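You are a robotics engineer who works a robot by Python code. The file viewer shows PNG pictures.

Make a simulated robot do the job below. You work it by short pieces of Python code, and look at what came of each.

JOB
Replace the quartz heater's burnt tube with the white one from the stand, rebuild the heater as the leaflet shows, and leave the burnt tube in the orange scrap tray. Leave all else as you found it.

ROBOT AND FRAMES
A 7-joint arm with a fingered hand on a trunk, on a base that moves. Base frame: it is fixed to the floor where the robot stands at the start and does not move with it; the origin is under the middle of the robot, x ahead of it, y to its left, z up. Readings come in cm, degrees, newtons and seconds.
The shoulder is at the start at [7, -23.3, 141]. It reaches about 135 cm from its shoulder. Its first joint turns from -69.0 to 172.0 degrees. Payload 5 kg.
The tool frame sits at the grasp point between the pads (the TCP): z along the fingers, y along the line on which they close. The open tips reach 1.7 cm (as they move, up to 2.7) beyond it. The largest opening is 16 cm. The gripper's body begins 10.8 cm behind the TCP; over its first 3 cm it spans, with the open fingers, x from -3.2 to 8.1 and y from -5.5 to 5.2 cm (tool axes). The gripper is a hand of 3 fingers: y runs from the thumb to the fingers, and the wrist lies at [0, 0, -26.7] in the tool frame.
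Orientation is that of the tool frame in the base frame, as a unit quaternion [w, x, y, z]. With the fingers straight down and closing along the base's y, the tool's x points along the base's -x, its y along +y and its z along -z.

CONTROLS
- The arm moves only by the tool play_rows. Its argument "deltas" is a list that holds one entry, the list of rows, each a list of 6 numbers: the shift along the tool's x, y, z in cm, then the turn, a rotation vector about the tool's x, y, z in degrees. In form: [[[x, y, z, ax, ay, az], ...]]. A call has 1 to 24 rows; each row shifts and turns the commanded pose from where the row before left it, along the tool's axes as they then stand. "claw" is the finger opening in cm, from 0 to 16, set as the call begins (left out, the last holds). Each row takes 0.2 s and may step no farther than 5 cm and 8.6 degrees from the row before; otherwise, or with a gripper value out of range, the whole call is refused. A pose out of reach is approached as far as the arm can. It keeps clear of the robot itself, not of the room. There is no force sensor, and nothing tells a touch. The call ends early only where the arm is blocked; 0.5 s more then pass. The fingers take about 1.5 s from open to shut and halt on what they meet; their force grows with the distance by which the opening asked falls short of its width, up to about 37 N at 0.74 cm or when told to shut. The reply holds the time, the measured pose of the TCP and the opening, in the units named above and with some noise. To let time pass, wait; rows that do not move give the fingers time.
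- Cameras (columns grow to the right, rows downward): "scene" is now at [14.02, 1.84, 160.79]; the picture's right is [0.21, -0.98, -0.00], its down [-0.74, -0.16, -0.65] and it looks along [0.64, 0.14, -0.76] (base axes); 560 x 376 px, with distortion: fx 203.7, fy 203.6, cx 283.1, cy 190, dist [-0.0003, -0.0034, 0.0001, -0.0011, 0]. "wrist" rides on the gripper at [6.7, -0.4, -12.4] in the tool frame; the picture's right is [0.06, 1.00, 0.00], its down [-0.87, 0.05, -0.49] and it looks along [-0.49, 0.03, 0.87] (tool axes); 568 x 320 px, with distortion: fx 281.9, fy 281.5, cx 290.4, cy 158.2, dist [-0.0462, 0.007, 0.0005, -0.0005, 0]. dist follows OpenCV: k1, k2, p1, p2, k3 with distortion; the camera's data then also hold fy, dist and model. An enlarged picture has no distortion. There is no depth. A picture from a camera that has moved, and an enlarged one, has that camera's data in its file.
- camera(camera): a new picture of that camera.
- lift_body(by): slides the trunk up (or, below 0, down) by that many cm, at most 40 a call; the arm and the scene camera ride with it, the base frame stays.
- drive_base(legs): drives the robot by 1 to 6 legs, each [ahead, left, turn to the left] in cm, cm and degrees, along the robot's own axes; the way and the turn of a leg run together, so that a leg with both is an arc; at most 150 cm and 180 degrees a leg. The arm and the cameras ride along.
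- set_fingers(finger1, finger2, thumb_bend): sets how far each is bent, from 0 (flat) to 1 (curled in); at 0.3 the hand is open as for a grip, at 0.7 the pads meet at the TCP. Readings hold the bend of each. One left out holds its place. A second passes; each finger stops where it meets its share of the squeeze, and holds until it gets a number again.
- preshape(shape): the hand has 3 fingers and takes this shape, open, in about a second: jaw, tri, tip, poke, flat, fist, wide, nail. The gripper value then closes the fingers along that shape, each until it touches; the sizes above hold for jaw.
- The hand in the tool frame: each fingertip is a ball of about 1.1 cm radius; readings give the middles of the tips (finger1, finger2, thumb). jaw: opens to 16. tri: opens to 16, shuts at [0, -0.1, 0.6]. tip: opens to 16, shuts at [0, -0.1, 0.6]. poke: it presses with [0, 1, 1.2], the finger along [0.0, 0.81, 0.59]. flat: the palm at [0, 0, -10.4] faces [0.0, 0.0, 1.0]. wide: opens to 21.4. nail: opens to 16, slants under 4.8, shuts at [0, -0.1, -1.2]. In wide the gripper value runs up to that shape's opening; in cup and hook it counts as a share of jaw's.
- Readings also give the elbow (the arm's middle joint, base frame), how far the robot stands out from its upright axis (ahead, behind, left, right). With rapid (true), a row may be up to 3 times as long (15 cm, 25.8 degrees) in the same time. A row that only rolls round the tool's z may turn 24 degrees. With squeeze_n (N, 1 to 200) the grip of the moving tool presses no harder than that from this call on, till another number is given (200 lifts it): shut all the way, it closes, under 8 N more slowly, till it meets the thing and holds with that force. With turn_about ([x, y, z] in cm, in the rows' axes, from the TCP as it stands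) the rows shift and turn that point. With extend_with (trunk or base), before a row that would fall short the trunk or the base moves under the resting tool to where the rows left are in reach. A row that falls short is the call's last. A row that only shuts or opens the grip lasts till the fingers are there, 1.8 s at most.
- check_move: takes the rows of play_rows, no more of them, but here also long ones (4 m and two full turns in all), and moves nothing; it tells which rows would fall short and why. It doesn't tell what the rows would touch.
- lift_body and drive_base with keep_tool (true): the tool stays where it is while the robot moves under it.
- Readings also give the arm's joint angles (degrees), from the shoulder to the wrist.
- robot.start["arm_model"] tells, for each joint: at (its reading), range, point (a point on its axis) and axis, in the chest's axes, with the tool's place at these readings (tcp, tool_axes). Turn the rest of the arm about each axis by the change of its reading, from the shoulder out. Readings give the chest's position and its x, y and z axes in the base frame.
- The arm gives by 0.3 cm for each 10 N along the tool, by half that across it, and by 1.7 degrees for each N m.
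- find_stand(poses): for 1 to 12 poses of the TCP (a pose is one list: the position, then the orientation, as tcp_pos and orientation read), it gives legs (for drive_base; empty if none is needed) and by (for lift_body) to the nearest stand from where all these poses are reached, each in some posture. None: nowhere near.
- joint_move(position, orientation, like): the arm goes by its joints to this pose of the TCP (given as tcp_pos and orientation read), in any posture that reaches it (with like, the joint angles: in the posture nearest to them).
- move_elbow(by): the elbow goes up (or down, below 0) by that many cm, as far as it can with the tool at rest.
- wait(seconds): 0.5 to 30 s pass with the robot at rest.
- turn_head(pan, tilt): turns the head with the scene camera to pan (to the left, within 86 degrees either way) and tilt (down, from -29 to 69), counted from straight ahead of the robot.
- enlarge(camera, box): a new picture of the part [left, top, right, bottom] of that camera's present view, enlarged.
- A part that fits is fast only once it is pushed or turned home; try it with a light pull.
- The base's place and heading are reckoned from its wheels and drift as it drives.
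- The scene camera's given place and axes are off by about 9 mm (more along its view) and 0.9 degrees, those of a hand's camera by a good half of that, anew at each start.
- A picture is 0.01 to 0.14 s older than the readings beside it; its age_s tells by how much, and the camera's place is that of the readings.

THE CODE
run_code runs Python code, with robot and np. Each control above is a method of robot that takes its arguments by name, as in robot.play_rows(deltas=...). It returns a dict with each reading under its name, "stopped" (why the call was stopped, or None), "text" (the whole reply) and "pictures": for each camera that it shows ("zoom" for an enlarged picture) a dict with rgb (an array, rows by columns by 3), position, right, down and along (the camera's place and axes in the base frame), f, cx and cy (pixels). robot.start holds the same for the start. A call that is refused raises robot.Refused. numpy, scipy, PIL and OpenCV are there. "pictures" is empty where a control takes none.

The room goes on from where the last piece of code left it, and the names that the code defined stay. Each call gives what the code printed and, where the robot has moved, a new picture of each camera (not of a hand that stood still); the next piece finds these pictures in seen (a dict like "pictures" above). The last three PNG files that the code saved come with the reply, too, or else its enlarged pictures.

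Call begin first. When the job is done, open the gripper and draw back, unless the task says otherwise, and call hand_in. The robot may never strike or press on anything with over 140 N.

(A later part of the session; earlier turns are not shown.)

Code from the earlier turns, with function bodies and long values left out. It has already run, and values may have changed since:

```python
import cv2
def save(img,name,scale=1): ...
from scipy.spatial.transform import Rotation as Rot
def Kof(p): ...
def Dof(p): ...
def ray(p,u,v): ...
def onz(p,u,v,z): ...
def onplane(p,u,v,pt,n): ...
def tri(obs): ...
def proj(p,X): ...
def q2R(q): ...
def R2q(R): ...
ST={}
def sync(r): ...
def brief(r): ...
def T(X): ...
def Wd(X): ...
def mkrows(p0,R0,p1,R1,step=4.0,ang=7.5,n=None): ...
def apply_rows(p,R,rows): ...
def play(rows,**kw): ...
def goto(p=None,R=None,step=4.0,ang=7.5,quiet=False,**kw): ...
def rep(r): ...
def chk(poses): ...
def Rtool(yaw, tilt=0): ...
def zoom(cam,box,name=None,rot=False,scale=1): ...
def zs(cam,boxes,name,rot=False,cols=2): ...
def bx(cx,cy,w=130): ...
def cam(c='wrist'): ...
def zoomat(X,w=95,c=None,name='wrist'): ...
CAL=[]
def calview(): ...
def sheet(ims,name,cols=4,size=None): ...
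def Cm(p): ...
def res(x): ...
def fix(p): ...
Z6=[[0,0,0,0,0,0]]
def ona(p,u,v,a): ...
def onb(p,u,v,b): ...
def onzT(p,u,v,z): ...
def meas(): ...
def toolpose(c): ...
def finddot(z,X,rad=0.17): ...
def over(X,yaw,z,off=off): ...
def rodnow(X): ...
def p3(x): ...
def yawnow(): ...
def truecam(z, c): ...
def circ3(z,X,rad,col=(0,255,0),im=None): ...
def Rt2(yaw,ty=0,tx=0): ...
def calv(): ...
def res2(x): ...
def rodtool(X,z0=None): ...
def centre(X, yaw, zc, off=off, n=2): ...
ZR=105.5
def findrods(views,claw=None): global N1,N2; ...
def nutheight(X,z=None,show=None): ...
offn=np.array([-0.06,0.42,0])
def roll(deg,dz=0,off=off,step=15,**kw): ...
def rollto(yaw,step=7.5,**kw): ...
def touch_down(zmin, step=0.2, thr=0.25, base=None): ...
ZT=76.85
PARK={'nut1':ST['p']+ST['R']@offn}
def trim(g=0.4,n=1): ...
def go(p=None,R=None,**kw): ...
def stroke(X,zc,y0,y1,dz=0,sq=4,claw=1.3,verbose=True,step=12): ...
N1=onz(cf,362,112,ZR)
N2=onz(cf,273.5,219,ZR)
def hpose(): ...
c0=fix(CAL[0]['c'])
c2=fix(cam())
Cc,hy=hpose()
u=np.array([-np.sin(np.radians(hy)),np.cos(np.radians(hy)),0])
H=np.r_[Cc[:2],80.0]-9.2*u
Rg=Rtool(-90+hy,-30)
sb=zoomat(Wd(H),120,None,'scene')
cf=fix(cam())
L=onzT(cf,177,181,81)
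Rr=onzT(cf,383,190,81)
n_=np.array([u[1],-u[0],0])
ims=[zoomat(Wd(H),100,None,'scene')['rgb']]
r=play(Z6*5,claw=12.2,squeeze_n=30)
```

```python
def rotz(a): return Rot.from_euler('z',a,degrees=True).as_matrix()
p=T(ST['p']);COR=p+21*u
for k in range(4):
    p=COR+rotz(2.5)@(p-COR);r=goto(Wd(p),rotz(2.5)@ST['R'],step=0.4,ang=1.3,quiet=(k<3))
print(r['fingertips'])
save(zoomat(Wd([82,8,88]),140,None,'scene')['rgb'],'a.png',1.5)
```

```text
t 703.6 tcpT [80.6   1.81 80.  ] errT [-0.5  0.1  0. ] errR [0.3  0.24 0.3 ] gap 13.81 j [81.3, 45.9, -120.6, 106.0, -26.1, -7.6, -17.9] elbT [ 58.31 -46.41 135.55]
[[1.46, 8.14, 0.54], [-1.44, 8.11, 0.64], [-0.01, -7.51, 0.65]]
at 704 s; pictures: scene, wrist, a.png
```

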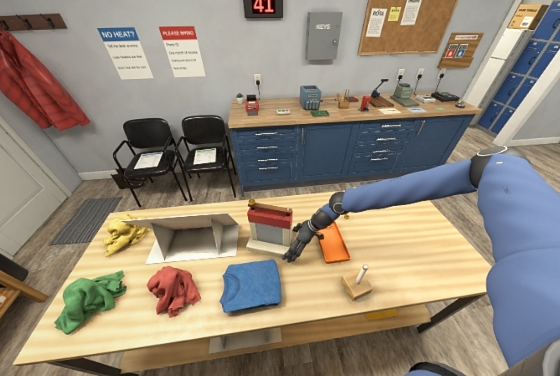

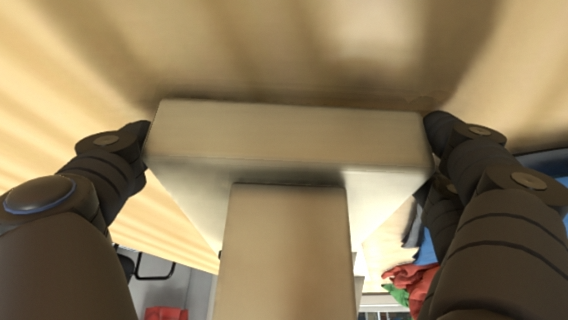

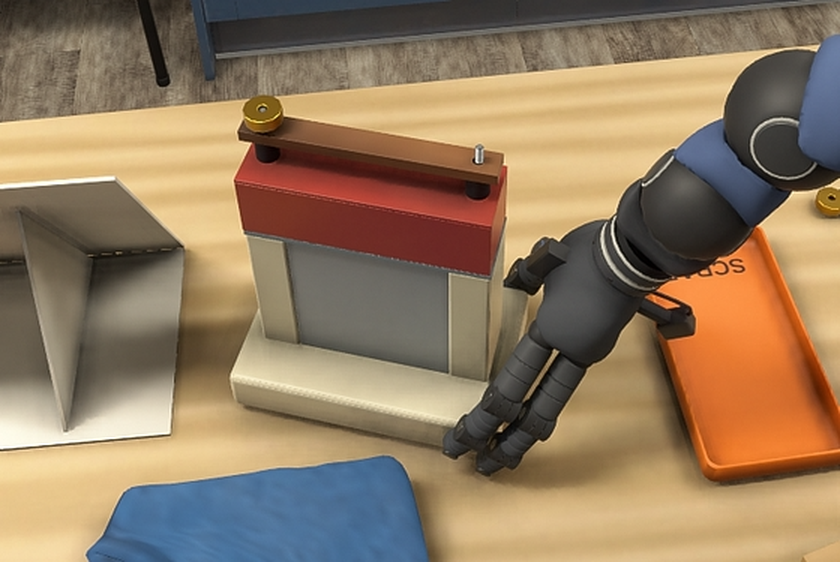

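```python
u2=rotz(10)@u;n2=rotz(10)@n_
goto(ST['p']-Wd(0.5*n2),quiet=True);play(Z6*3,claw=14.6)
goto(ST['p']+Wd(1.0*u2),step=0.4,quiet=True)
r=play(Z6*6,claw=12.2,squeeze_n=37);print(r['fingertips'])
p0=T(ST['p']);p1=np.array([87.0,-0.6,80.0])
pm=(p0+p1)/2+np.array([-0.4,-0.7,0])
r=goto(Wd(pm),Rtool(-100,-30),step=0.35,ang=1.3);print(r['fingertips'])
r=goto(Wd(p1),Rtool(-89.5,-30),step=0.35,ang=1.3);print(r['fingertips'])
save(zoomat(Wd([82,8,88]),140,None,'scene')['rgb'],'a.png',1.5)
```

```text
[[1.5, 8.11, 0.56], [-1.53, 8.01, 0.69], [0.0, -7.52, 0.61]]
t 710.9 tcpT [83.47  0.85 79.88] errT [-0.13  0.44 -0.12] errR [ 0.12 -0.19 -0.28] gap 13.8 j [82.8, 43.8, -121.8, 99.4, -27.4, 2.8, -28.0] elbT [ 59.7  -44.65 136.84]
[[1.51, 8.2, 0.62], [-1.47, 8.08, 0.56], [-0.05, -7.4, 0.69]]
t 713.5 tcpT [86.73 -0.18 79.91] errT [-0.27  0.42 -0.09] errR [ 0.31  0.22 -0.07] gap 13.7 j [85.8, 40.2, -124.7, 92.0, -28.9, 14.3, -36.9] elbT [ 62.07 -42.09 137.92]
[[1.45, 8.41, 0.56], [-1.52, 8.25, 0.55], [-0.03, -7.34, 0.71]]
at 713 s; pictures: scene, wrist, a.png
```

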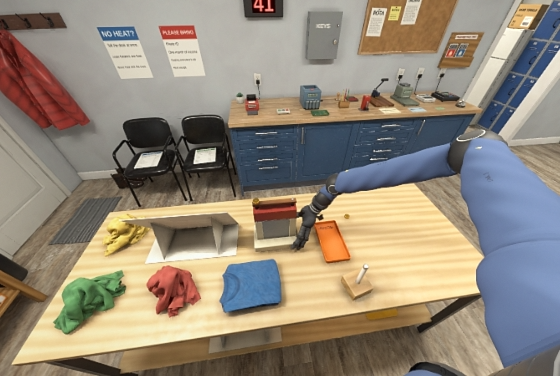

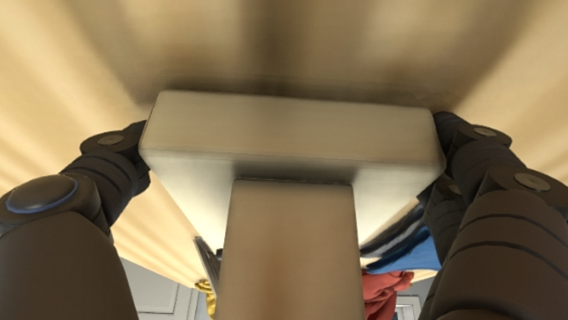

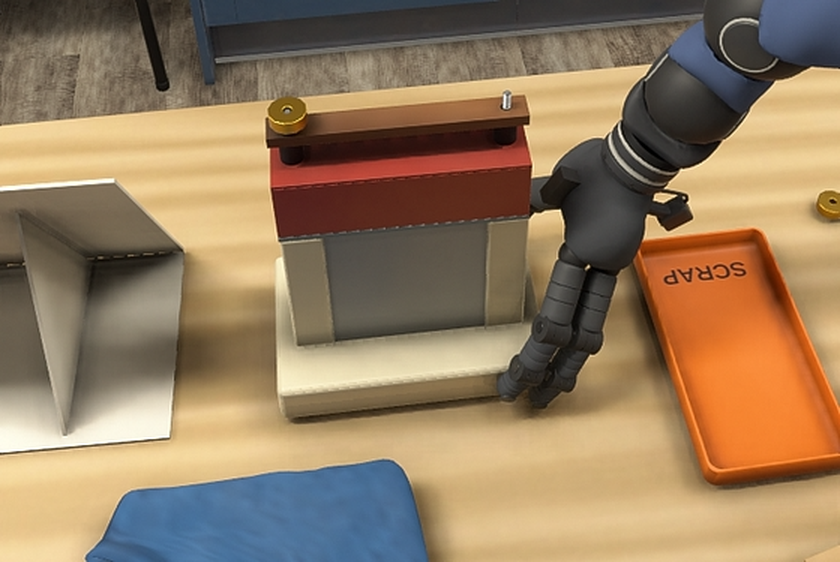

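```python
goto(ST['p']+Wd([-0.6,0.3,0]),quiet=True);play(Z6*3,claw=15.5)
goto(ST['p']+Wd([0,-5,2]),step=1,quiet=True)
go(ST['p']+Wd([0,-3,28]),Rtool(-90,-10));go(Wd([86,1,116]),Rtool(-90))
cf=fix(cam());save(cf['rgb'],'a.png',2)
```

```text
at 721 s; pictures: scene, wrist, a.png
```

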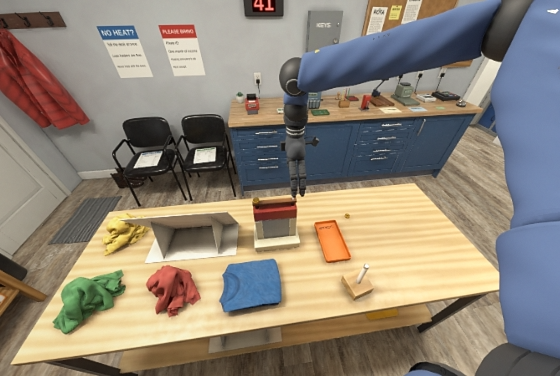

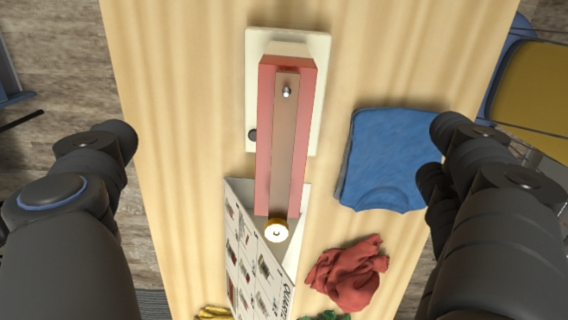

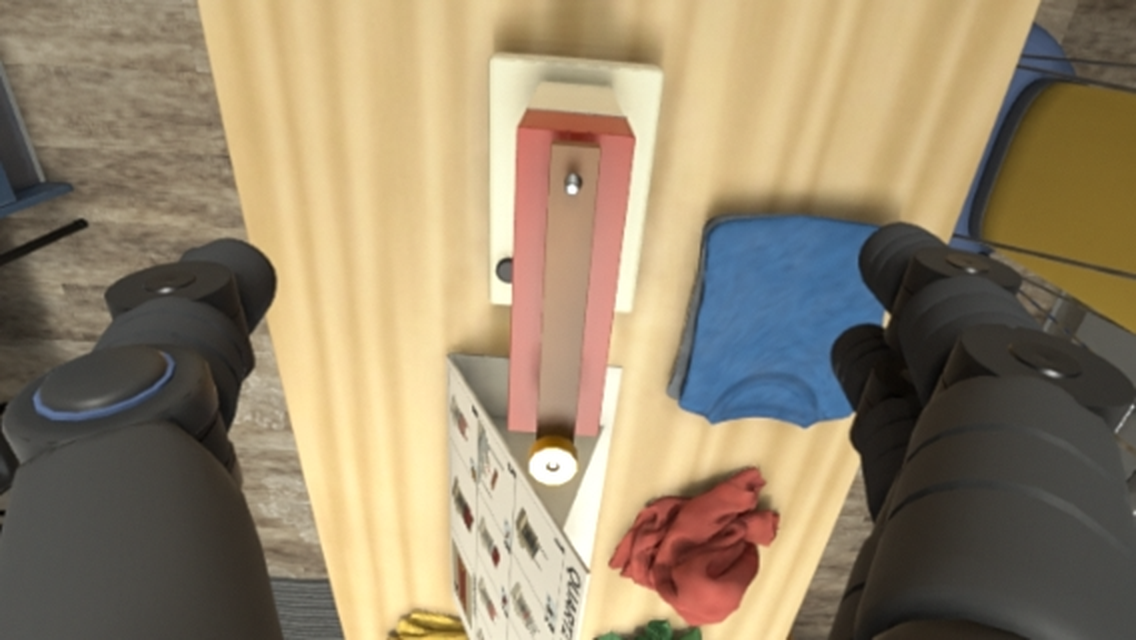

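```python
N1=onz(cf,286,94,ZR);N2=onz(cf,276.5,233,ZR)
findrods([(Wd([86,3,112]),-90),(Wd([86,6,112]),-135),(Wd([86,8,112]),-180),(Wd([86,6,112]),-135),(Wd([86,4,112]),-90)],claw=14);print(hpose())
def nutcheck(X):
    # brass share of a small ring of pixels where the nut should be
    c=fix(cam());t=np.linspace(0,2*np.pi,16,endpoint=False)
    uv=proj(c,X+np.c_[0.65*np.cos(t),0.65*np.sin(t),0*t]);px=np.array([c['rgb'][int(round(v)),int(round(u))] for u,v in uv],float)
    gold=((px[:,0]>1.7*px[:,2])&(px[:,1]>0.62*px[:,0])&(px[:,1]>1.35*px[:,2]))|((px[:,0]>235)&(px[:,1]>215))
    return gold.mean()
def stroke(X,h,zc,y0,y1,dz=0,sq=4,claw=1.3,ims=None,chunk=80):
    Xn=X+[0,0,h]
    goto(ST['p']+[0,0,max(0,zc+1.5-ST['p'][2])],step=1,quiet=True)
    goto(*over(X,yawnow(),zc+1.5,offn),step=1.5,quiet=True)
    rollto(y0,off=offn,step=20);trim(0.35)
    goto(*over(X,y0,zc,offn),step=0.8,quiet=True)
    if nutcheck(Xn)<0.7: raise RuntimeError('nut not there')
    r=play(Z6*6,claw=claw,squeeze_n=sq);t=np.array(r['fingertips']);log=[]
    if min(t[0,1],t[1,1])<1.0 or t[2,1]>-1.4: raise RuntimeError('odd grip')
    n=int(np.ceil(abs(y1-y0)/chunk))
    for k in range(n):
        r=roll((y1-y0)/n,dz=dz/n,off=offn,step=8.4);e=T(np.array(r['tcp_pos'])-ST['p']);g=nutcheck(Xn)
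        log.append((r['finger_gap'],np.round(e,2).tolist(),g))
        if ims is not None and k in (0,n-1): ims.append(zoomat(Xn,110)['rgb'])
        if g<0.6 or np.abs(e).max()>0.4: print(log);raise RuntimeError('check')
    print(log);return r
def release(g=3.2): return play(Z6*3,claw=g,squeeze_n=20)
release();go(*over(N2,-90,109,offn));ims=[];print(nutheight(N2))
stroke(N2,0.15,106.3,-260,50,ims=ims);release()
goto(ST['p']+[0,0,2.5],step=1,quiet=True);rollto(-90,off=offn,step=20);robot.wait(seconds=0.6)
print('N2',nutheight(N2,show=ims));sheet(ims,'a.png',2)
```

```text
5 [ 86.1    0.85 105.5 ] [0.05 0.05 0.  ]
3 [ 86.43  16.53 105.5 ] [0.01 0.06 0.  ]
(array([ 86.26,   8.69, 105.5 ]), np.float64(-1.2061549180485054))
(np.float64(0.14), np.float64(1.289), True)
[(1.89, [0.01, -0.09, -0.18], np.float64(1.0)), (1.75, [-0.12, 0.15, 0.09], np.float64(1.0)), (1.79, [-0.25, -0.06, -0.04], np.float64(1.0)), (1.78, [-0.06, -0.1, -0.12], np.float64(1.0))]
N2 (np.float64(0.228), np.float64(1.298), True)
at 758 s; pictures: scene, wrist, a.png
```

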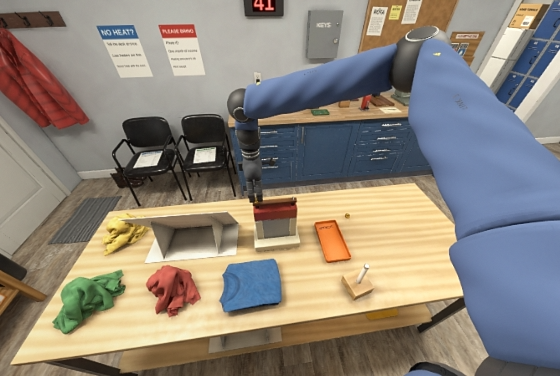

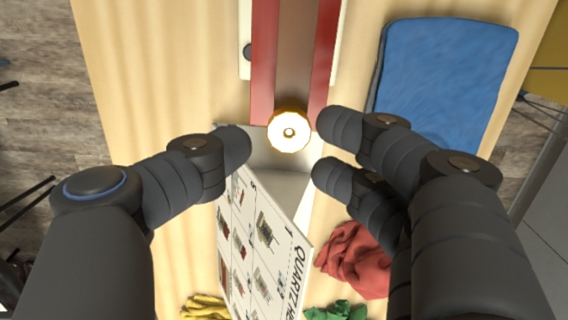

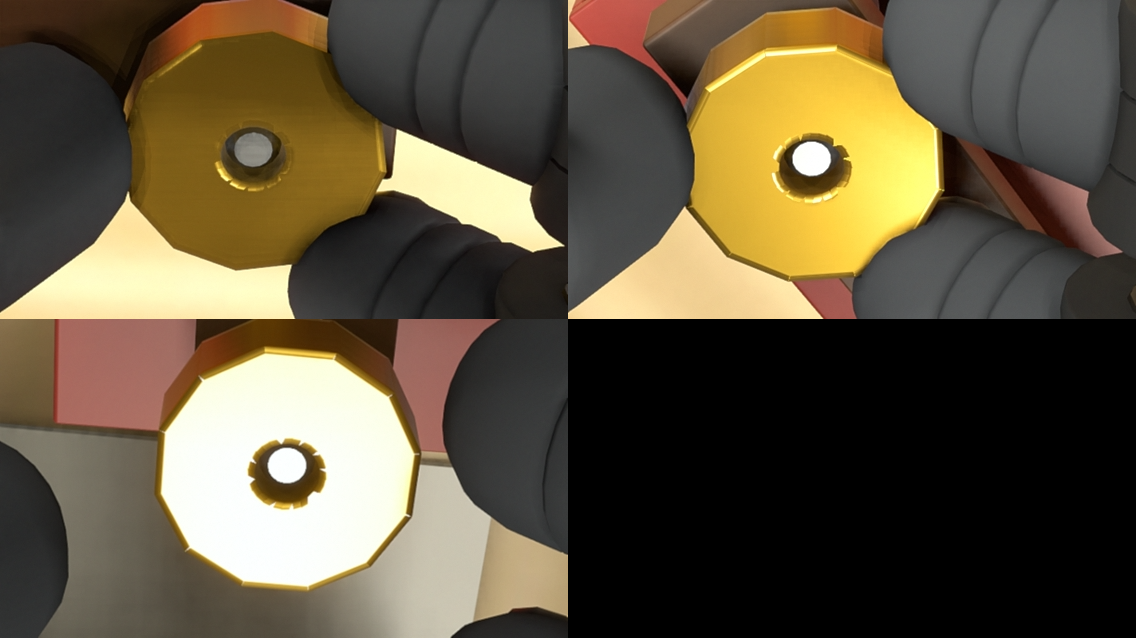

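```python
h=0.23
for k in range(4):
    stroke(N2,h,106.3,-260,50);h=min(h+0.088,0.52)
    if k<3: release()
ims=[zoomat(N2+[0,0,h],110)['rgb']]
for k in range(3):
    r=goto(ST['p']+[0,0,0.2]);ims.append(zoomat(N2+[0,0,h+0.2*k],110)['rgb'])
sheet(ims,'a.png',2)
```

```text
[(2.05, [-0.02, -0.05, -0.12], np.float64(1.0)), (2.13, [-0.16, 0.02, -0.22], np.float64(1.0)), (2.15, [-0.3, -0.02, 0.01], np.float64(1.0)), (2.05, [-0.09, -0.11, -0.07], np.float64(1.0))]
[(1.96, [0.06, -0.01, -0.07], np.float64(1.0)), (2.01, [-0.08, 0.03, -0.12], np.float64(1.0)), (1.97, [-0.12, 0.01, 0.01], np.float64(1.0)), (1.87, [-0.1, -0.23, -0.06], np.float64(1.0))]
[(1.89, [0.03, -0.06, -0.09], np.float64(1.0)), (1.85, [-0.12, 0.07, -0.08], np.float64(1.0)), (1.86, [-0.12, -0.07, -0.11], np.float64(1.0)), (1.84, [-0.06, -0.09, -0.05], np.float64(1.0))]
[(1.9, [-0.04, -0.06, 0.07], np.float64(1.0)), (1.75, [-0.14, 0.01, -0.0], np.float64(1.0)), (1.82, [-0.25, -0.09, 0.16], np.float64(1.0)), (1.81, [-0.05, -0.05, -0.2], np.float64(1.0))]
t 831.8 tcpT [ 85.9   16.73 106.48] errT [-0.24 -0.11 -0.02] errR [-0.   -0.   -0.23] gap 1.87 j [116.0, 11.1, -128.8, 100.7, -53.0, 19.0, -142.7] elbT [ 68.41 -16.02 165.47]
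t 832.4 tcpT [ 86.12  16.72 106.71] errT [-0.02 -0.13  0.01] errR [-0.   -0.   -0.23] gap 1.96 j [116.2, 11.2, -128.8, 100.6, -53.1, 19.2, -142.8] elbT [ 68.53 -16.   165.2 ]
t 833.0 tcpT [ 86.04  16.66 106.9 ] errT [-0.11 -0.18 -0.  ] errR [-0.   -0.   -0.23] gap 1.97 j [116.3, 11.2, -128.7, 100.7, -53.2, 19.3, -142.8] elbT [ 68.21 -16.08 165.51]
at 833 s; pictures: scene, wrist, a.png
```

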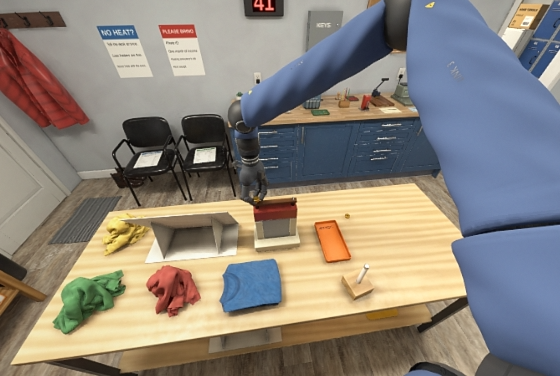

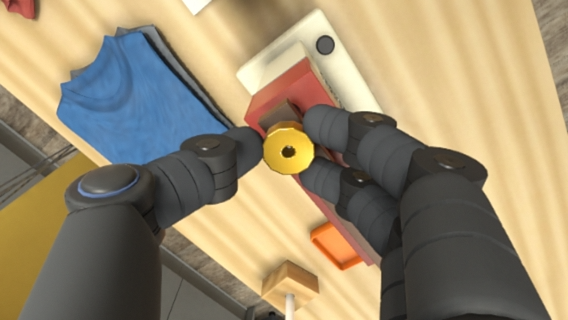

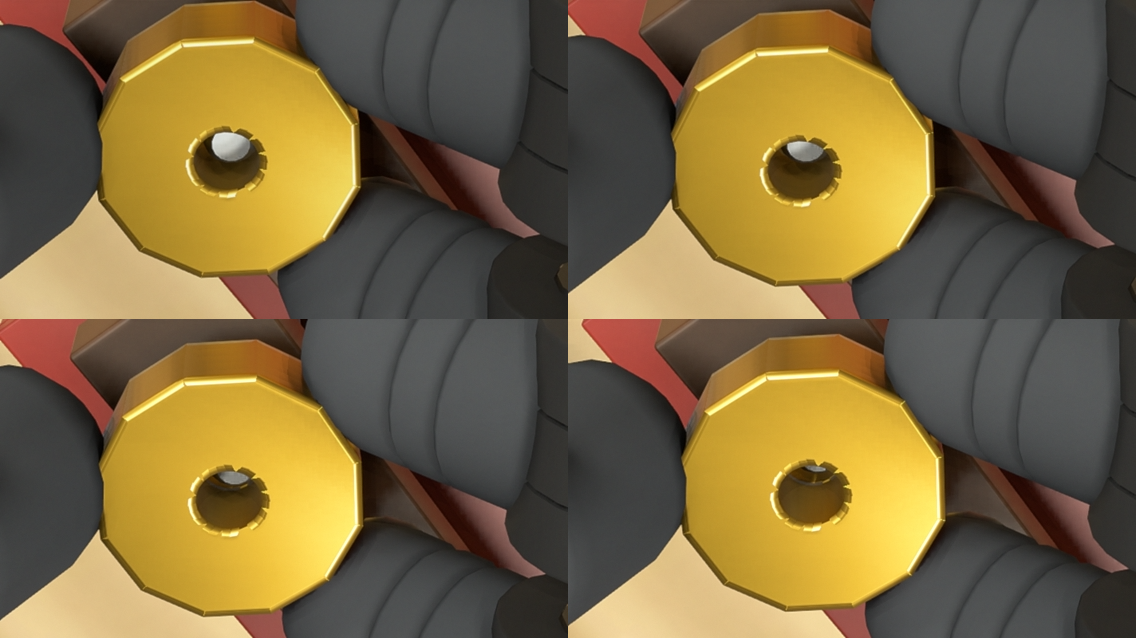

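```python
goto(ST['p']+[0,0,1.8],step=0.25,quiet=True);goto(ST['p']+[0,0,4],step=1,quiet=True)
ims=[cam()['rgb']]
rollto(-90,step=7.5,off=offn)
go(Wd([86,-33,112]),Rtool(-90),step=3);go(Wd([86,-33,82]),step=3);go(Wd([86,-33,79.7]),step=1);ims.append(cam()['rgb'])
r=touch_down(78.7,thr=0.2,base=0)
goto([ST['p'][0],ST['p'][1],78.98],quiet=True)
for g in (2.0,2.4,3.4): r=play(Z6*2,claw=g)
ims.append(cam()['rgb'])
goto(ST['p']+[0,0,4],step=1);PARK['nut2']=ST['p']+ST['R']@offn;ims.append(cam()['rgb'])
sheet(ims,'a.png',2)
```

```text
[(np.float64(79.53), np.float64(0.05)), (np.float64(79.33), np.float64(0.01)), (np.float64(79.13), np.float64(-0.0)), (np.float64(78.93), np.float64(-0.0)), (np.float64(78.73), np.float64(0.17)), (np.float64(78.53), np.float64(0.35))]
t 858.3 tcpT [ 85.93 -32.93  82.9 ] errT [-0.06  0.08 -0.08] errR [-0.1   0.02 -0.02] gap 3.31 j [96.3, 52.8, -126.2, 92.1, -58.8, 2.2, -50.8] elbT [ 54.04 -50.86 141.39]
at 858 s; pictures: scene, wrist, a.png
```

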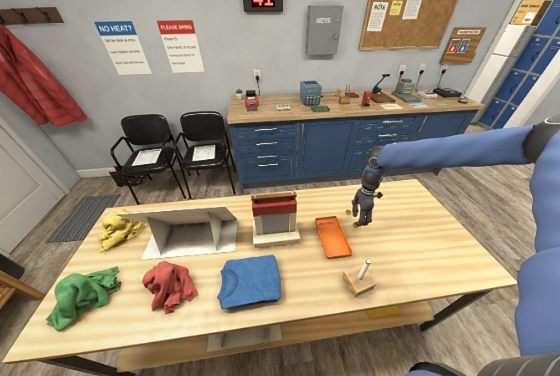

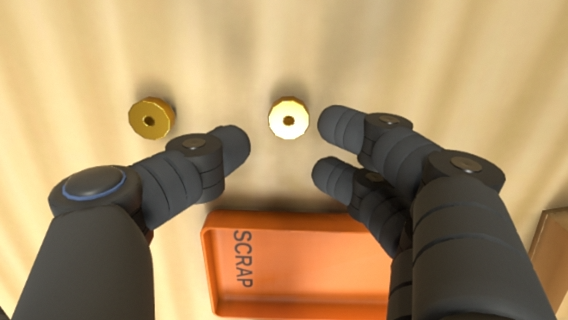

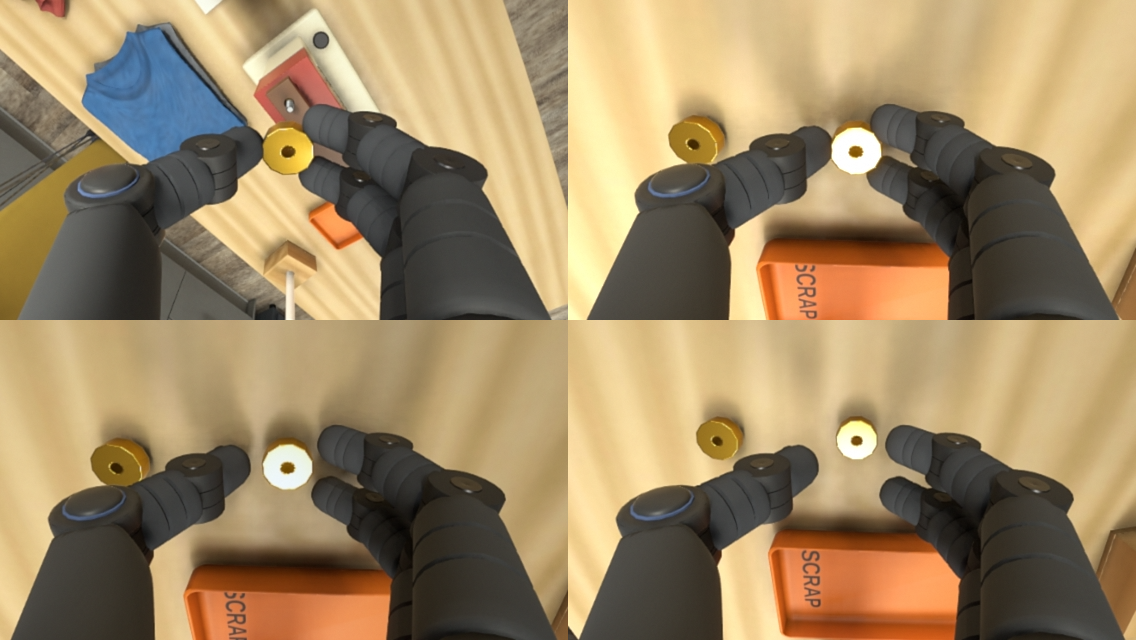

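```python
cf=fix(cam());PARK['nut1']=onz(cf,150,120,ZT+1.58);PARK['nut2']=onz(cf,288,120,ZT+1.58);print(T(PARK['nut1']),T(PARK['nut2']))
go(Wd([86,-30,112]),Rtool(-90));go(Wd([86,1,112]))
findrods([(Wd([86,3,111]),-90),(Wd([86,2,112]),-90),(Wd([86,4,112]),-90)],claw=3.6);Cc,hy=hpose();print(Cc,hy)
M=(N1+N2)/2;off0=np.array([0,-0.05,0])
go(*over(M,-90+hy,108,off0));goto(*over(M,-90+hy,104.1,off0),step=1)
a=cam()
r=play(Z6*7,claw=1.2,squeeze_n=6);print(r['finger_gap'],r['fingertips'])
b=cam()
r=goto(ST['p']+[0,0,0.8],step=0.2);print(r['finger_gap'],r['fingertips'])
sheet([a['rgb'],b['rgb']],'a.png',2);save(zoomat(M,70,None,'scene')['rgb'],'b.png',1.5)
```

```text
[ 94.65 -32.63  78.43] [ 85.63 -33.05  78.43]
3 [ 86.1    0.95 105.5 ] [0.03 0.07 0.  ]
3 [ 86.39  16.64 105.5 ] [0.05 0.11 0.  ]
[ 86.24   8.79 105.5 ] -1.0550553536734646
t 869.9 tcpT [ 86.06   8.75 104.24] errT [-0.13 -0.04  0.14] errR [ 0.18  0.14 -0.09] gap 3.48 j [107.1, 23.1, -118.0, 102.3, -66.1, 10.7, -11.2] elbT [ 68.48 -26.9  156.38]
1.8 [[1.51, 2.07, 0.55], [-1.5, 2.03, 0.58], [0.01, -2.09, 0.52]]
t 873.1 tcpT [ 86.13   8.75 104.77] errT [-0.06 -0.05 -0.13] errR [ 0.16 -0.02 -0.09] gap 1.78 j [107.4, 23.2, -117.7, 102.5, -66.5, 11.0, -11.1] elbT [ 68.46 -27.22 156.75]
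1.78 [[1.51, 2.07, 0.55], [-1.5, 2.03, 0.58], [0.01, -2.09, 0.52]]
at 873 s; pictures: scene, wrist, a.png, b.png
```

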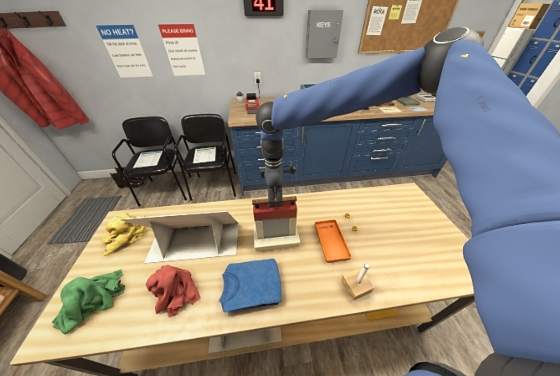

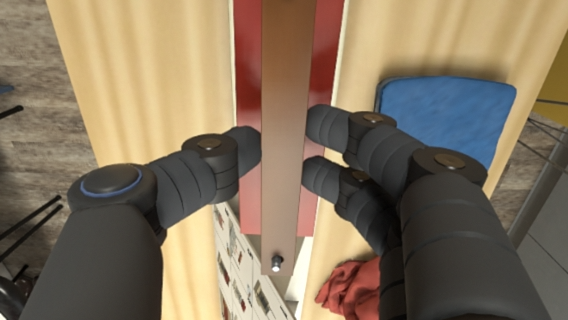

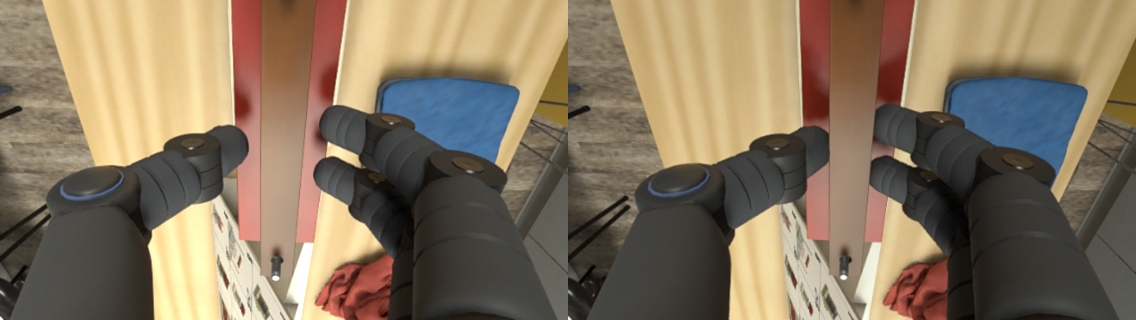

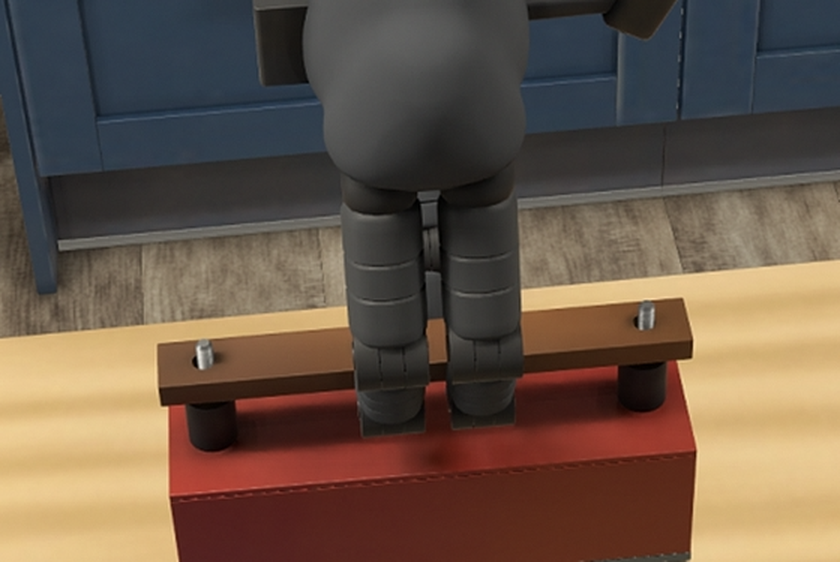

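```python
goto(ST['p']+[0,0,2.2],step=0.25,quiet=True);robot.wait(seconds=0.5)
REF={'handle':dict(c=cam(),p=ST['p'].copy(),R=ST['R'].copy(),z=zoomat(N2,95))}
ims=[REF['handle']['c']['rgb']]
goto(ST['p']+[0,0,5],step=1.5,quiet=True)
Mn=(PARK['nut1']+PARK['nut2'])/2;d=T(PARK['nut1']-PARK['nut2']);yh=np.degrees(np.arctan2(d[1],d[0]))-180
go(*over(Mn,yh,112,off0),step=3,ang=6);go(*over(Mn,yh,84,off0),step=3);ims.append(cam()['rgb'])
go(*over(Mn,yh,80.3,off0),step=1);ims.append(cam()['rgb'])
sheet(ims,'a.png',2);save(zoomat(Mn,70,None,'scene')['rgb'],'b.png',1.5)
```

```text
at 886 s; pictures: scene, wrist, a.png, b.png
```

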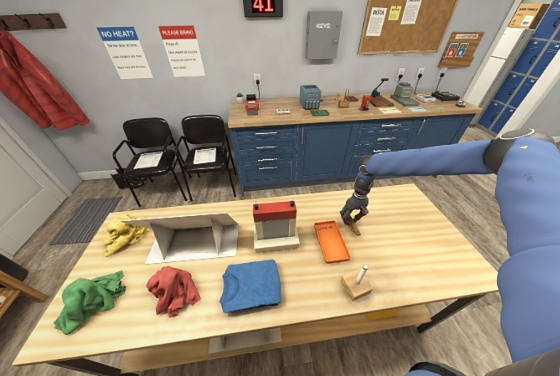

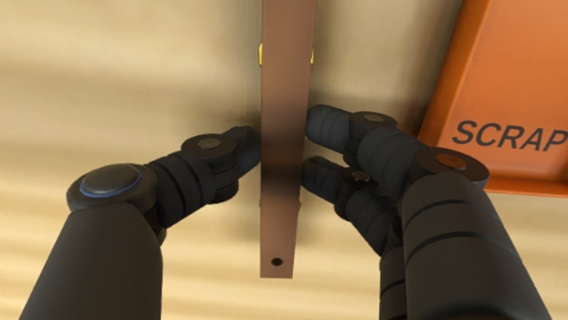

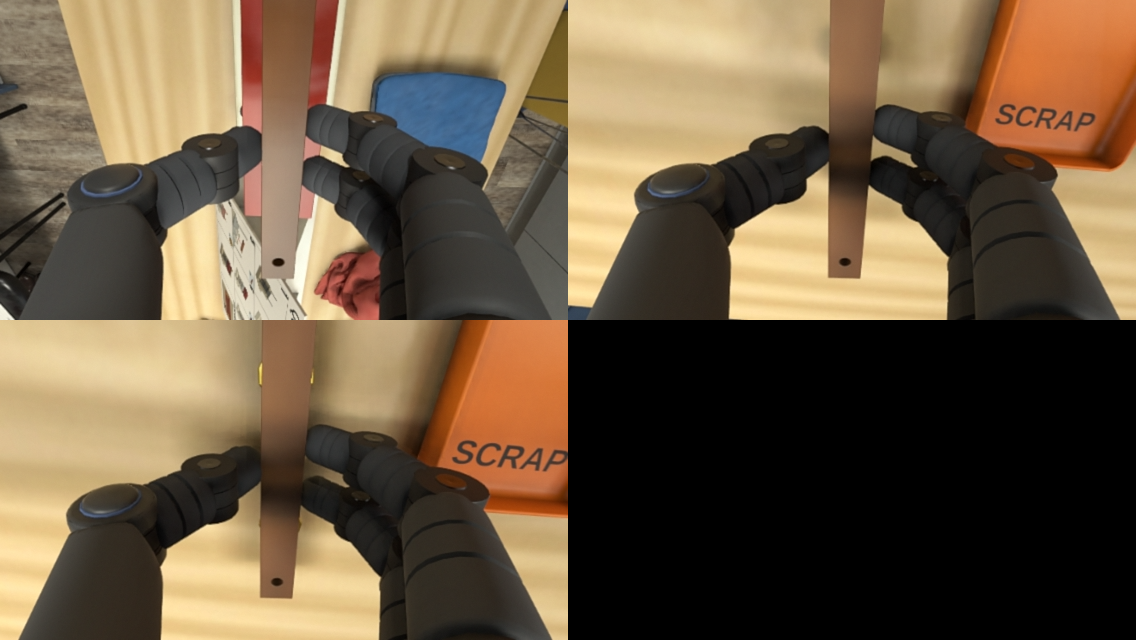

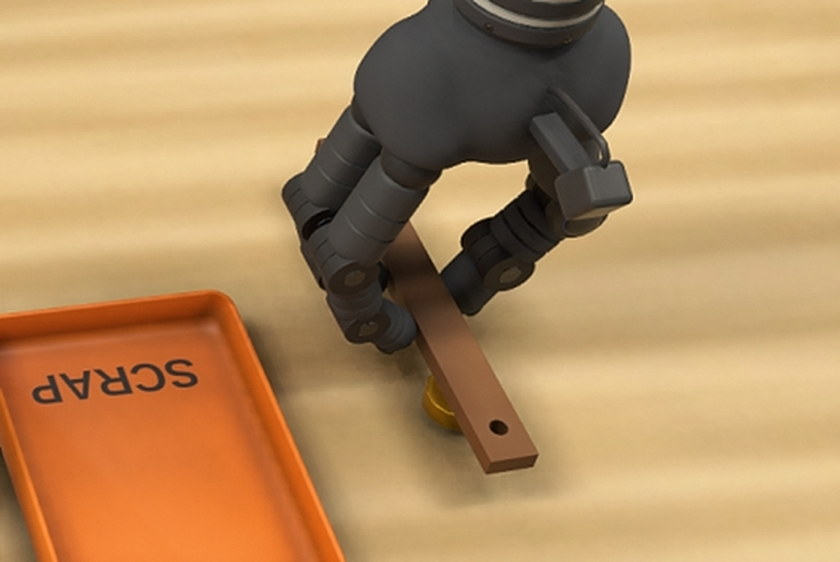

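```python
r=goto(*over(Mn,yh,79.45,off0),step=0.2)
PARK['handle']=(ST['p'].copy(),ST['R'].copy())
play(Z6*2,claw=2.3,squeeze_n=20);play(Z6*2,claw=3.6)
goto(ST['p']+[0,0,4],step=1,quiet=True);ims=[cam()['rgb']]
go(Wd([88,-30,112]),Rtool(-135));go(*over(N1,-90,111,offn))
def locate(X,yaws=(-90,),zc=109.0,off=None):
    off=offn if off is None else off;o=[]
    for i,yaw in enumerate(yaws):
        go(*over(X,yaw,zc+0.4*(i%2),off));Y,P,R=rodnow(X)
        if Y is not None: o.append(Y)
    print('located',T(np.mean(o,0)),np.std(o,0),len(o));return np.mean(o,0)
N1=locate(N1,(-90,-90,-90))
goto(*over(N1,-90,103.15,offn),step=1,claw=2.6);ims.append(zoomat(N1-[0,0,2.5],150)['rgb'])
r=play(Z6*7,claw=0.5,squeeze_n=3);print(r['finger_gap'],r['fingertips']);ims.append(zoomat(N1-[0,0,2.5],150)['rgb'])
r=goto(ST['p']+[0,0,1.0],step=0.25);print(r['finger_gap'],r['fingertips']);ims.append(zoomat(N1-[0,0,1.5],150)['rgb'])
def show(ims,name='a.png',cols=2): sheet([cv2.resize(np.ascontiguousarray(i),(568,320)) if i.shape[1]==568 else cv2.resize(np.ascontiguousarray(i[28:-28]),(568,320)) for i in ims],name,cols)
show(ims)
```

```text
t 886.9 tcpT [ 90.12 -32.75  79.44] errT [-0.01  0.04 -0.01] errR [-0.  -0.   0.1] gap 1.92 j [87.6, 47.8, -122.7, 81.0, -55.6, 3.0, 32.2] elbT [ 57.72 -47.47 139.79]
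located [ 86.12   0.96 105.5 ] [0.03 0.06 0.  ] 3
t 901.2 tcpT [ 86.55   0.78 103.05] errT [ 0.   -0.12 -0.1 ] errR [ 0.16 -0.02  0.16] gap 2.67 j [106.3, 30.3, -118.6, 103.4, -67.2, 8.9, -18.6] elbT [ 66.05 -33.46 155.12]
0.88 [[1.5, 1.43, 0.62], [-1.52, 1.51, 0.59], [-0.04, -1.54, 0.39]]
t 904.7 tcpT [ 86.46   0.84 104.05] errT [-0.09 -0.06 -0.1 ] errR [0.25 0.05 0.16] gap 0.89 j [106.9, 30.4, -118.2, 103.6, -67.7, 9.5, -18.6] elbT [ 66.17 -33.61 155.7 ]
0.89 [[1.5, 1.43, 0.62], [-1.52, 1.51, 0.59], [-0.04, -1.54, 0.39]]
at 905 s; pictures: scene, wrist, a.png
```

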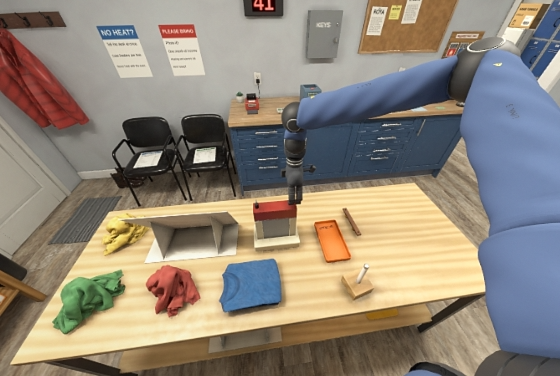

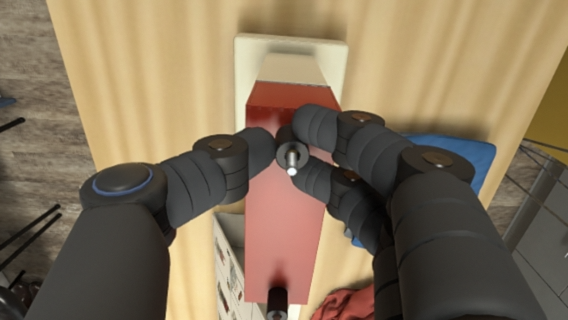

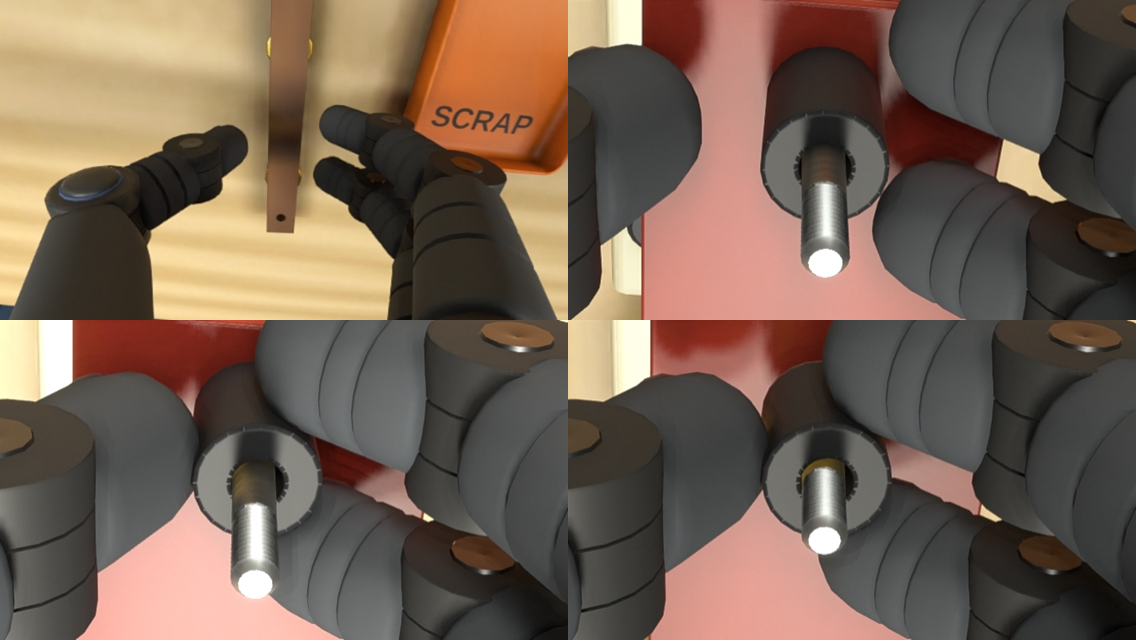

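```python
def park(name,ab,zdown,yaw=-90,off=None,opens=(1.3,2.8),zt=112):
    off=offn if off is None else off;X=Wd([ab[0],ab[1],0])
    go(*over(X,yaw,zt,off),step=3,ang=6);go(*over(X,yaw,zdown+3,off),step=3);go(*over(X,yaw,zdown+0.7,off),step=1)
    r=goto(*over(X,yaw,zdown,off),step=0.2);a=cam()['rgb']
    PARK[name]=(ST['p'].copy(),ST['R'].copy())
    for g in opens: play(Z6*2,claw=g,squeeze_n=20)
    goto(ST['p']+[0,0,5],step=1,quiet=True)
    return [a,cam()['rgb']]
goto(ST['p']+[0,0,4.5],step=0.3,quiet=True);goto(ST['p']+[0,0,3],step=1,quiet=True)
ims=park('sp1',(73,-36),79.15)
go(Wd([80,-30,112]),Rtool(-90));go(*over(N2,-90,112,offn))
N2=locate(N2,(-90,-90,-90))
goto(*over(N2,-90,103.15,offn),step=1,claw=2.6)
r=play(Z6*7,claw=0.5,squeeze_n=3);print(r['finger_gap'],r['fingertips']);ims.append(zoomat(N2-[0,0,2.5],150)['rgb'])
r=goto(ST['p']+[0,0,1.0],step=0.25);print(r['finger_gap'],r['fingertips']);ims.append(zoomat(N2-[0,0,1.5],150)['rgb'])
show(ims)
```

```text
t 918.7 tcpT [ 73.31 -36.08  79.15] errT [-0.11 -0.02 -0.  ] errR [-0.14  0.18 -0.09] gap 0.89 j [86.9, 63.8, -121.7, 102.0, -56.4, -8.6, -53.6] elbT [ 45.33 -56.97 139.61]
located [ 86.38  16.53 105.5 ] [0.04 0.07 0.  ] 3
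t 932.8 tcpT [ 86.74  16.22 103.21] errT [-0.06 -0.26  0.06] errR [-0.14  0.18 -0.25] gap 2.61 j [105.0, 15.7, -117.3, 97.5, -65.4, 11.2, -9.0] elbT [ 71.24 -19.75 156.23]
0.84 [[1.48, 1.26, 0.41], [-1.47, 1.33, 0.57], [0.07, -1.48, 0.49]]
t 936.1 tcpT [ 86.76  16.42 104.2 ] errT [-0.03 -0.06  0.05] errR [-0.07  0.09 -0.25] gap 0.8 j [105.6, 15.7, -116.9, 97.5, -66.0, 11.8, -8.9] elbT [ 70.94 -19.87 156.93]
0.8 [[1.48, 1.26, 0.41], [-1.47, 1.33, 0.57], [0.03, -1.51, 0.47]]
at 936 s; pictures: scene, wrist, a.png
```

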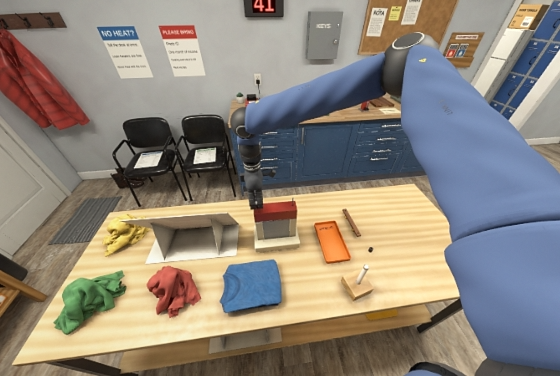

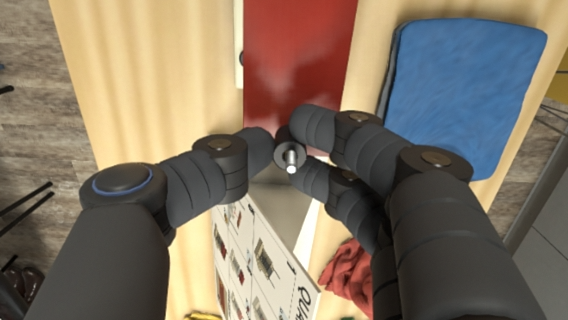

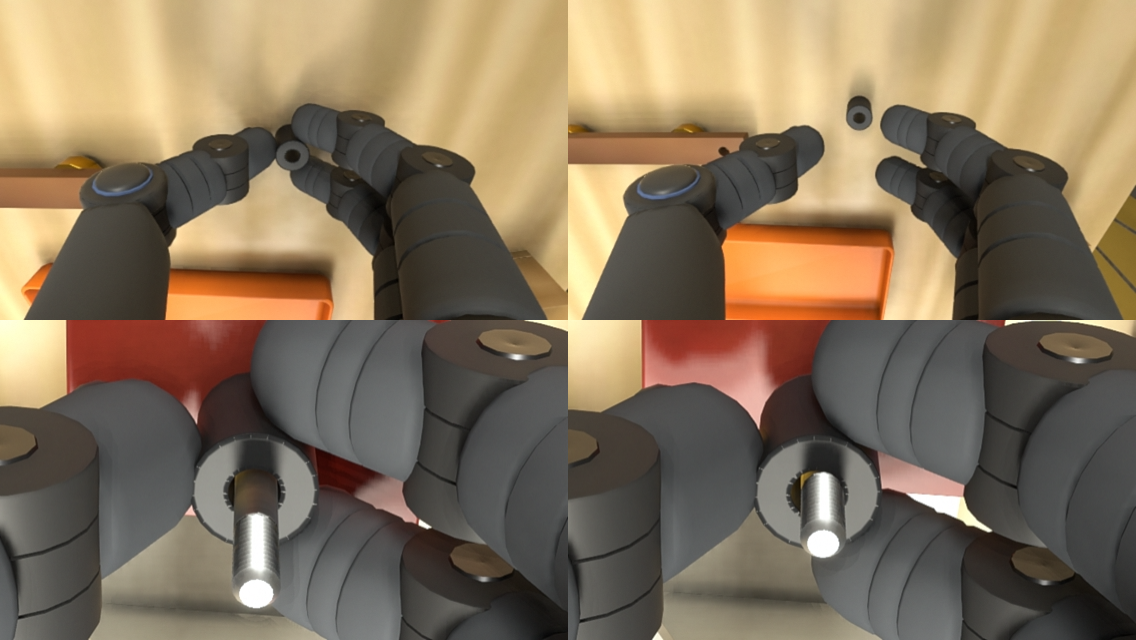

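```python
goto(ST['p']+[0,0,4.5],step=0.3,quiet=True);goto(ST['p']+[0,0,3],step=1,quiet=True)
ims=park('sp2',(64,-36),79.15)
go(Wd([80,-30,112]),Rtool(-90));go(Wd([86,1,112]))
findrods([(Wd([86,3,111]),-90),(Wd([86,2,112]),-90),(Wd([86,4,112]),-90),(Wd([86,4,111]),-90)],claw=8);Cc,hy=hpose();print(Cc,hy)
M=(N1+N2)/2;offh=np.array([-1.3,-0.05,0])
go(*over(M,-90+hy,105,offh));goto(*over(M,-90+hy,99.0,offh),step=1)
r=play(Z6*7,claw=4.8,squeeze_n=10);print(r['finger_gap'],r['fingertips']);ims.append(cam()['rgb'])
r=goto(ST['p']+[0,0,1.5],step=0.25);print(r['finger_gap'],r['fingertips']);ims.append(cam()['rgb'])
show(ims);save(zoomat(M-[0,0,5],80,None,'scene')['rgb'],'b.png',1.5)
```

```text
t 951.0 tcpT [ 64.48 -36.18  79.14] errT [ 0.06 -0.12 -0.01] errR [-0.14  0.18 -0.09] gap 0.79 j [99.2, 68.9, -137.4, 113.7, -52.7, -11.9, -50.1] elbT [ 39.96 -59.66 141.12]
4 [ 86.06   0.92 105.5 ] [0.03 0.07 0.  ]
4 [ 86.35  16.61 105.5 ] [0.04 0.1  0.  ]
[ 86.21   8.76 105.5 ] -1.0636853893359903
t 969.2 tcpT [85.84  7.46 99.15] errT [-0.29 -0.01  0.15] errR [ 0.05 -0.25  0.01] gap 7.96 j [102.6, 24.2, -118.2, 101.7, -65.4, 6.3, -12.7] elbT [ 68.94 -28.15 152.66]
5.48 [[1.51, 3.58, 0.59], [-1.46, 3.56, 0.61], [0.02, -4.03, 0.52]]
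t 973.0 tcpT [ 85.98   7.34 100.35] errT [-0.15 -0.13 -0.15] errR [ 0.07 -0.09 -0.08] gap 5.43 j [103.4, 24.4, -117.6, 102.0, -66.2, 7.0, -12.6] elbT [ 69.06 -28.17 153.56]
5.43 [[1.51, 3.58, 0.59], [-1.5, 3.7, 0.62], [0.02, -4.03, 0.52]]
at 973 s; pictures: scene, wrist, a.png, b.png
```

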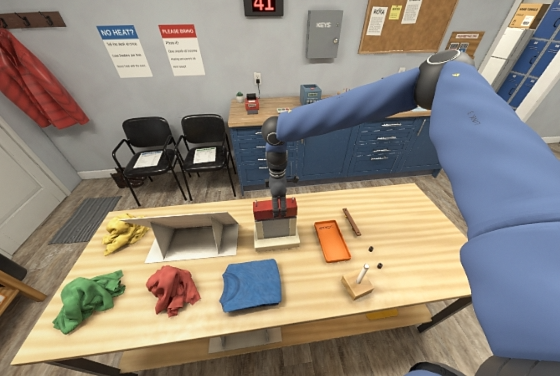

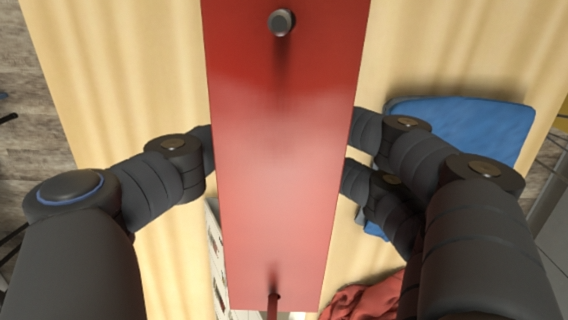

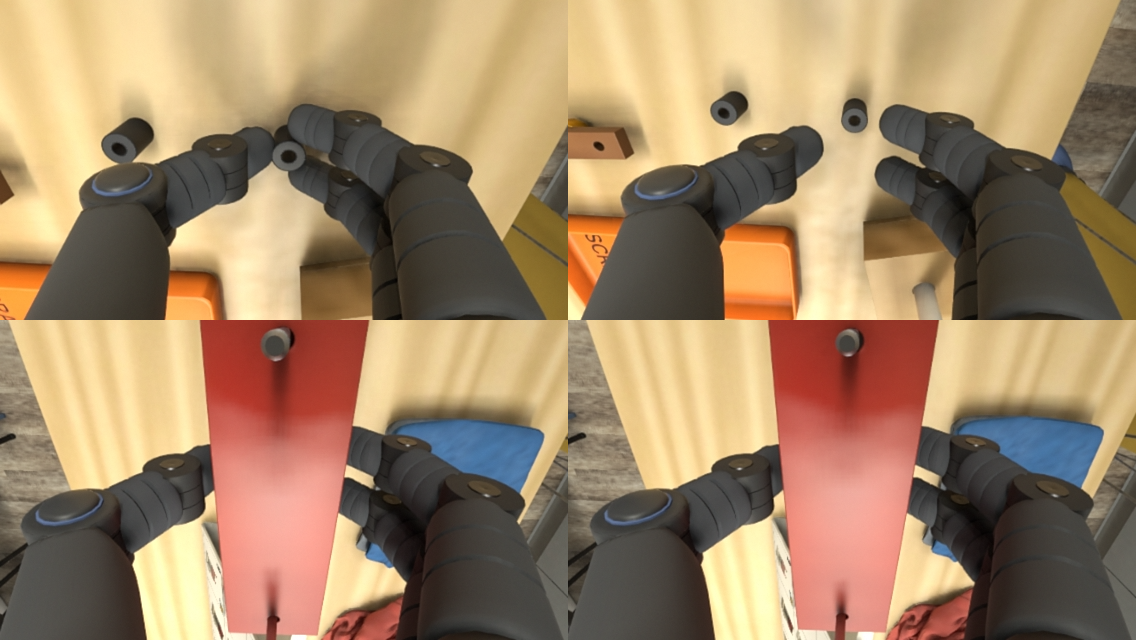

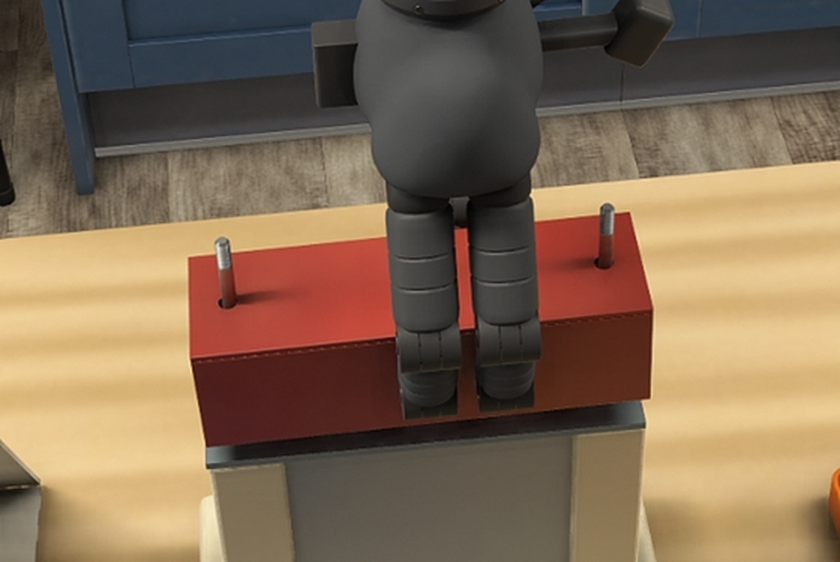

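```python
r=goto(ST['p']+[0,0,3.0],step=0.3);robot.wait(seconds=0.5)
c=cam();REF['hood']=dict(c=c,p=ST['p'].copy(),R=ST['R'].copy(),z1=zoomat(N1,95,fix(c)),z2=zoomat(N2,95,fix(c)))
ims=[REF['hood']['z1']['rgb'],REF['hood']['z2']['rgb']]
r=goto(ST['p']+[0,0,2.0],step=0.3);ims.append(zoomat(N1,95)['rgb'])
r=goto(ST['p']+[0,0,6.5],step=0.5);ims.append(zoomat(N1,95)['rgb'])
show(ims);save(zoomat(M-[0,0,3],90,None,'scene')['rgb'],'b.png',1.5)
```

```text
t 975.6 tcpT [ 85.84   7.36 103.4 ] errT [-0.29 -0.11 -0.1 ] errR [-0.02 -0.16 -0.08] gap 5.4 j [105.6, 24.7, -116.9, 102.8, -67.4, 9.0, -12.2] elbT [ 68.49 -28.35 155.26]
t 977.9 tcpT [ 85.96   7.39 105.66] errT [-0.17 -0.07  0.16] errR [-0.02 -0.16 -0.08] gap 5.4 j [106.9, 25.0, -116.1, 103.1, -68.5, 10.2, -12.1] elbT [ 68.26 -28.55 156.58]
t 981.0 tcpT [ 85.92   7.37 112.02] errT [-0.22 -0.09  0.02] errR [-0.02 -0.16 -0.08] gap 5.4 j [111.2, 25.6, -114.0, 104.0, -71.5, 14.5, -12.1] elbT [ 66.83 -29.07 160.59]
at 981 s; pictures: scene, wrist, a.png, b.png
```

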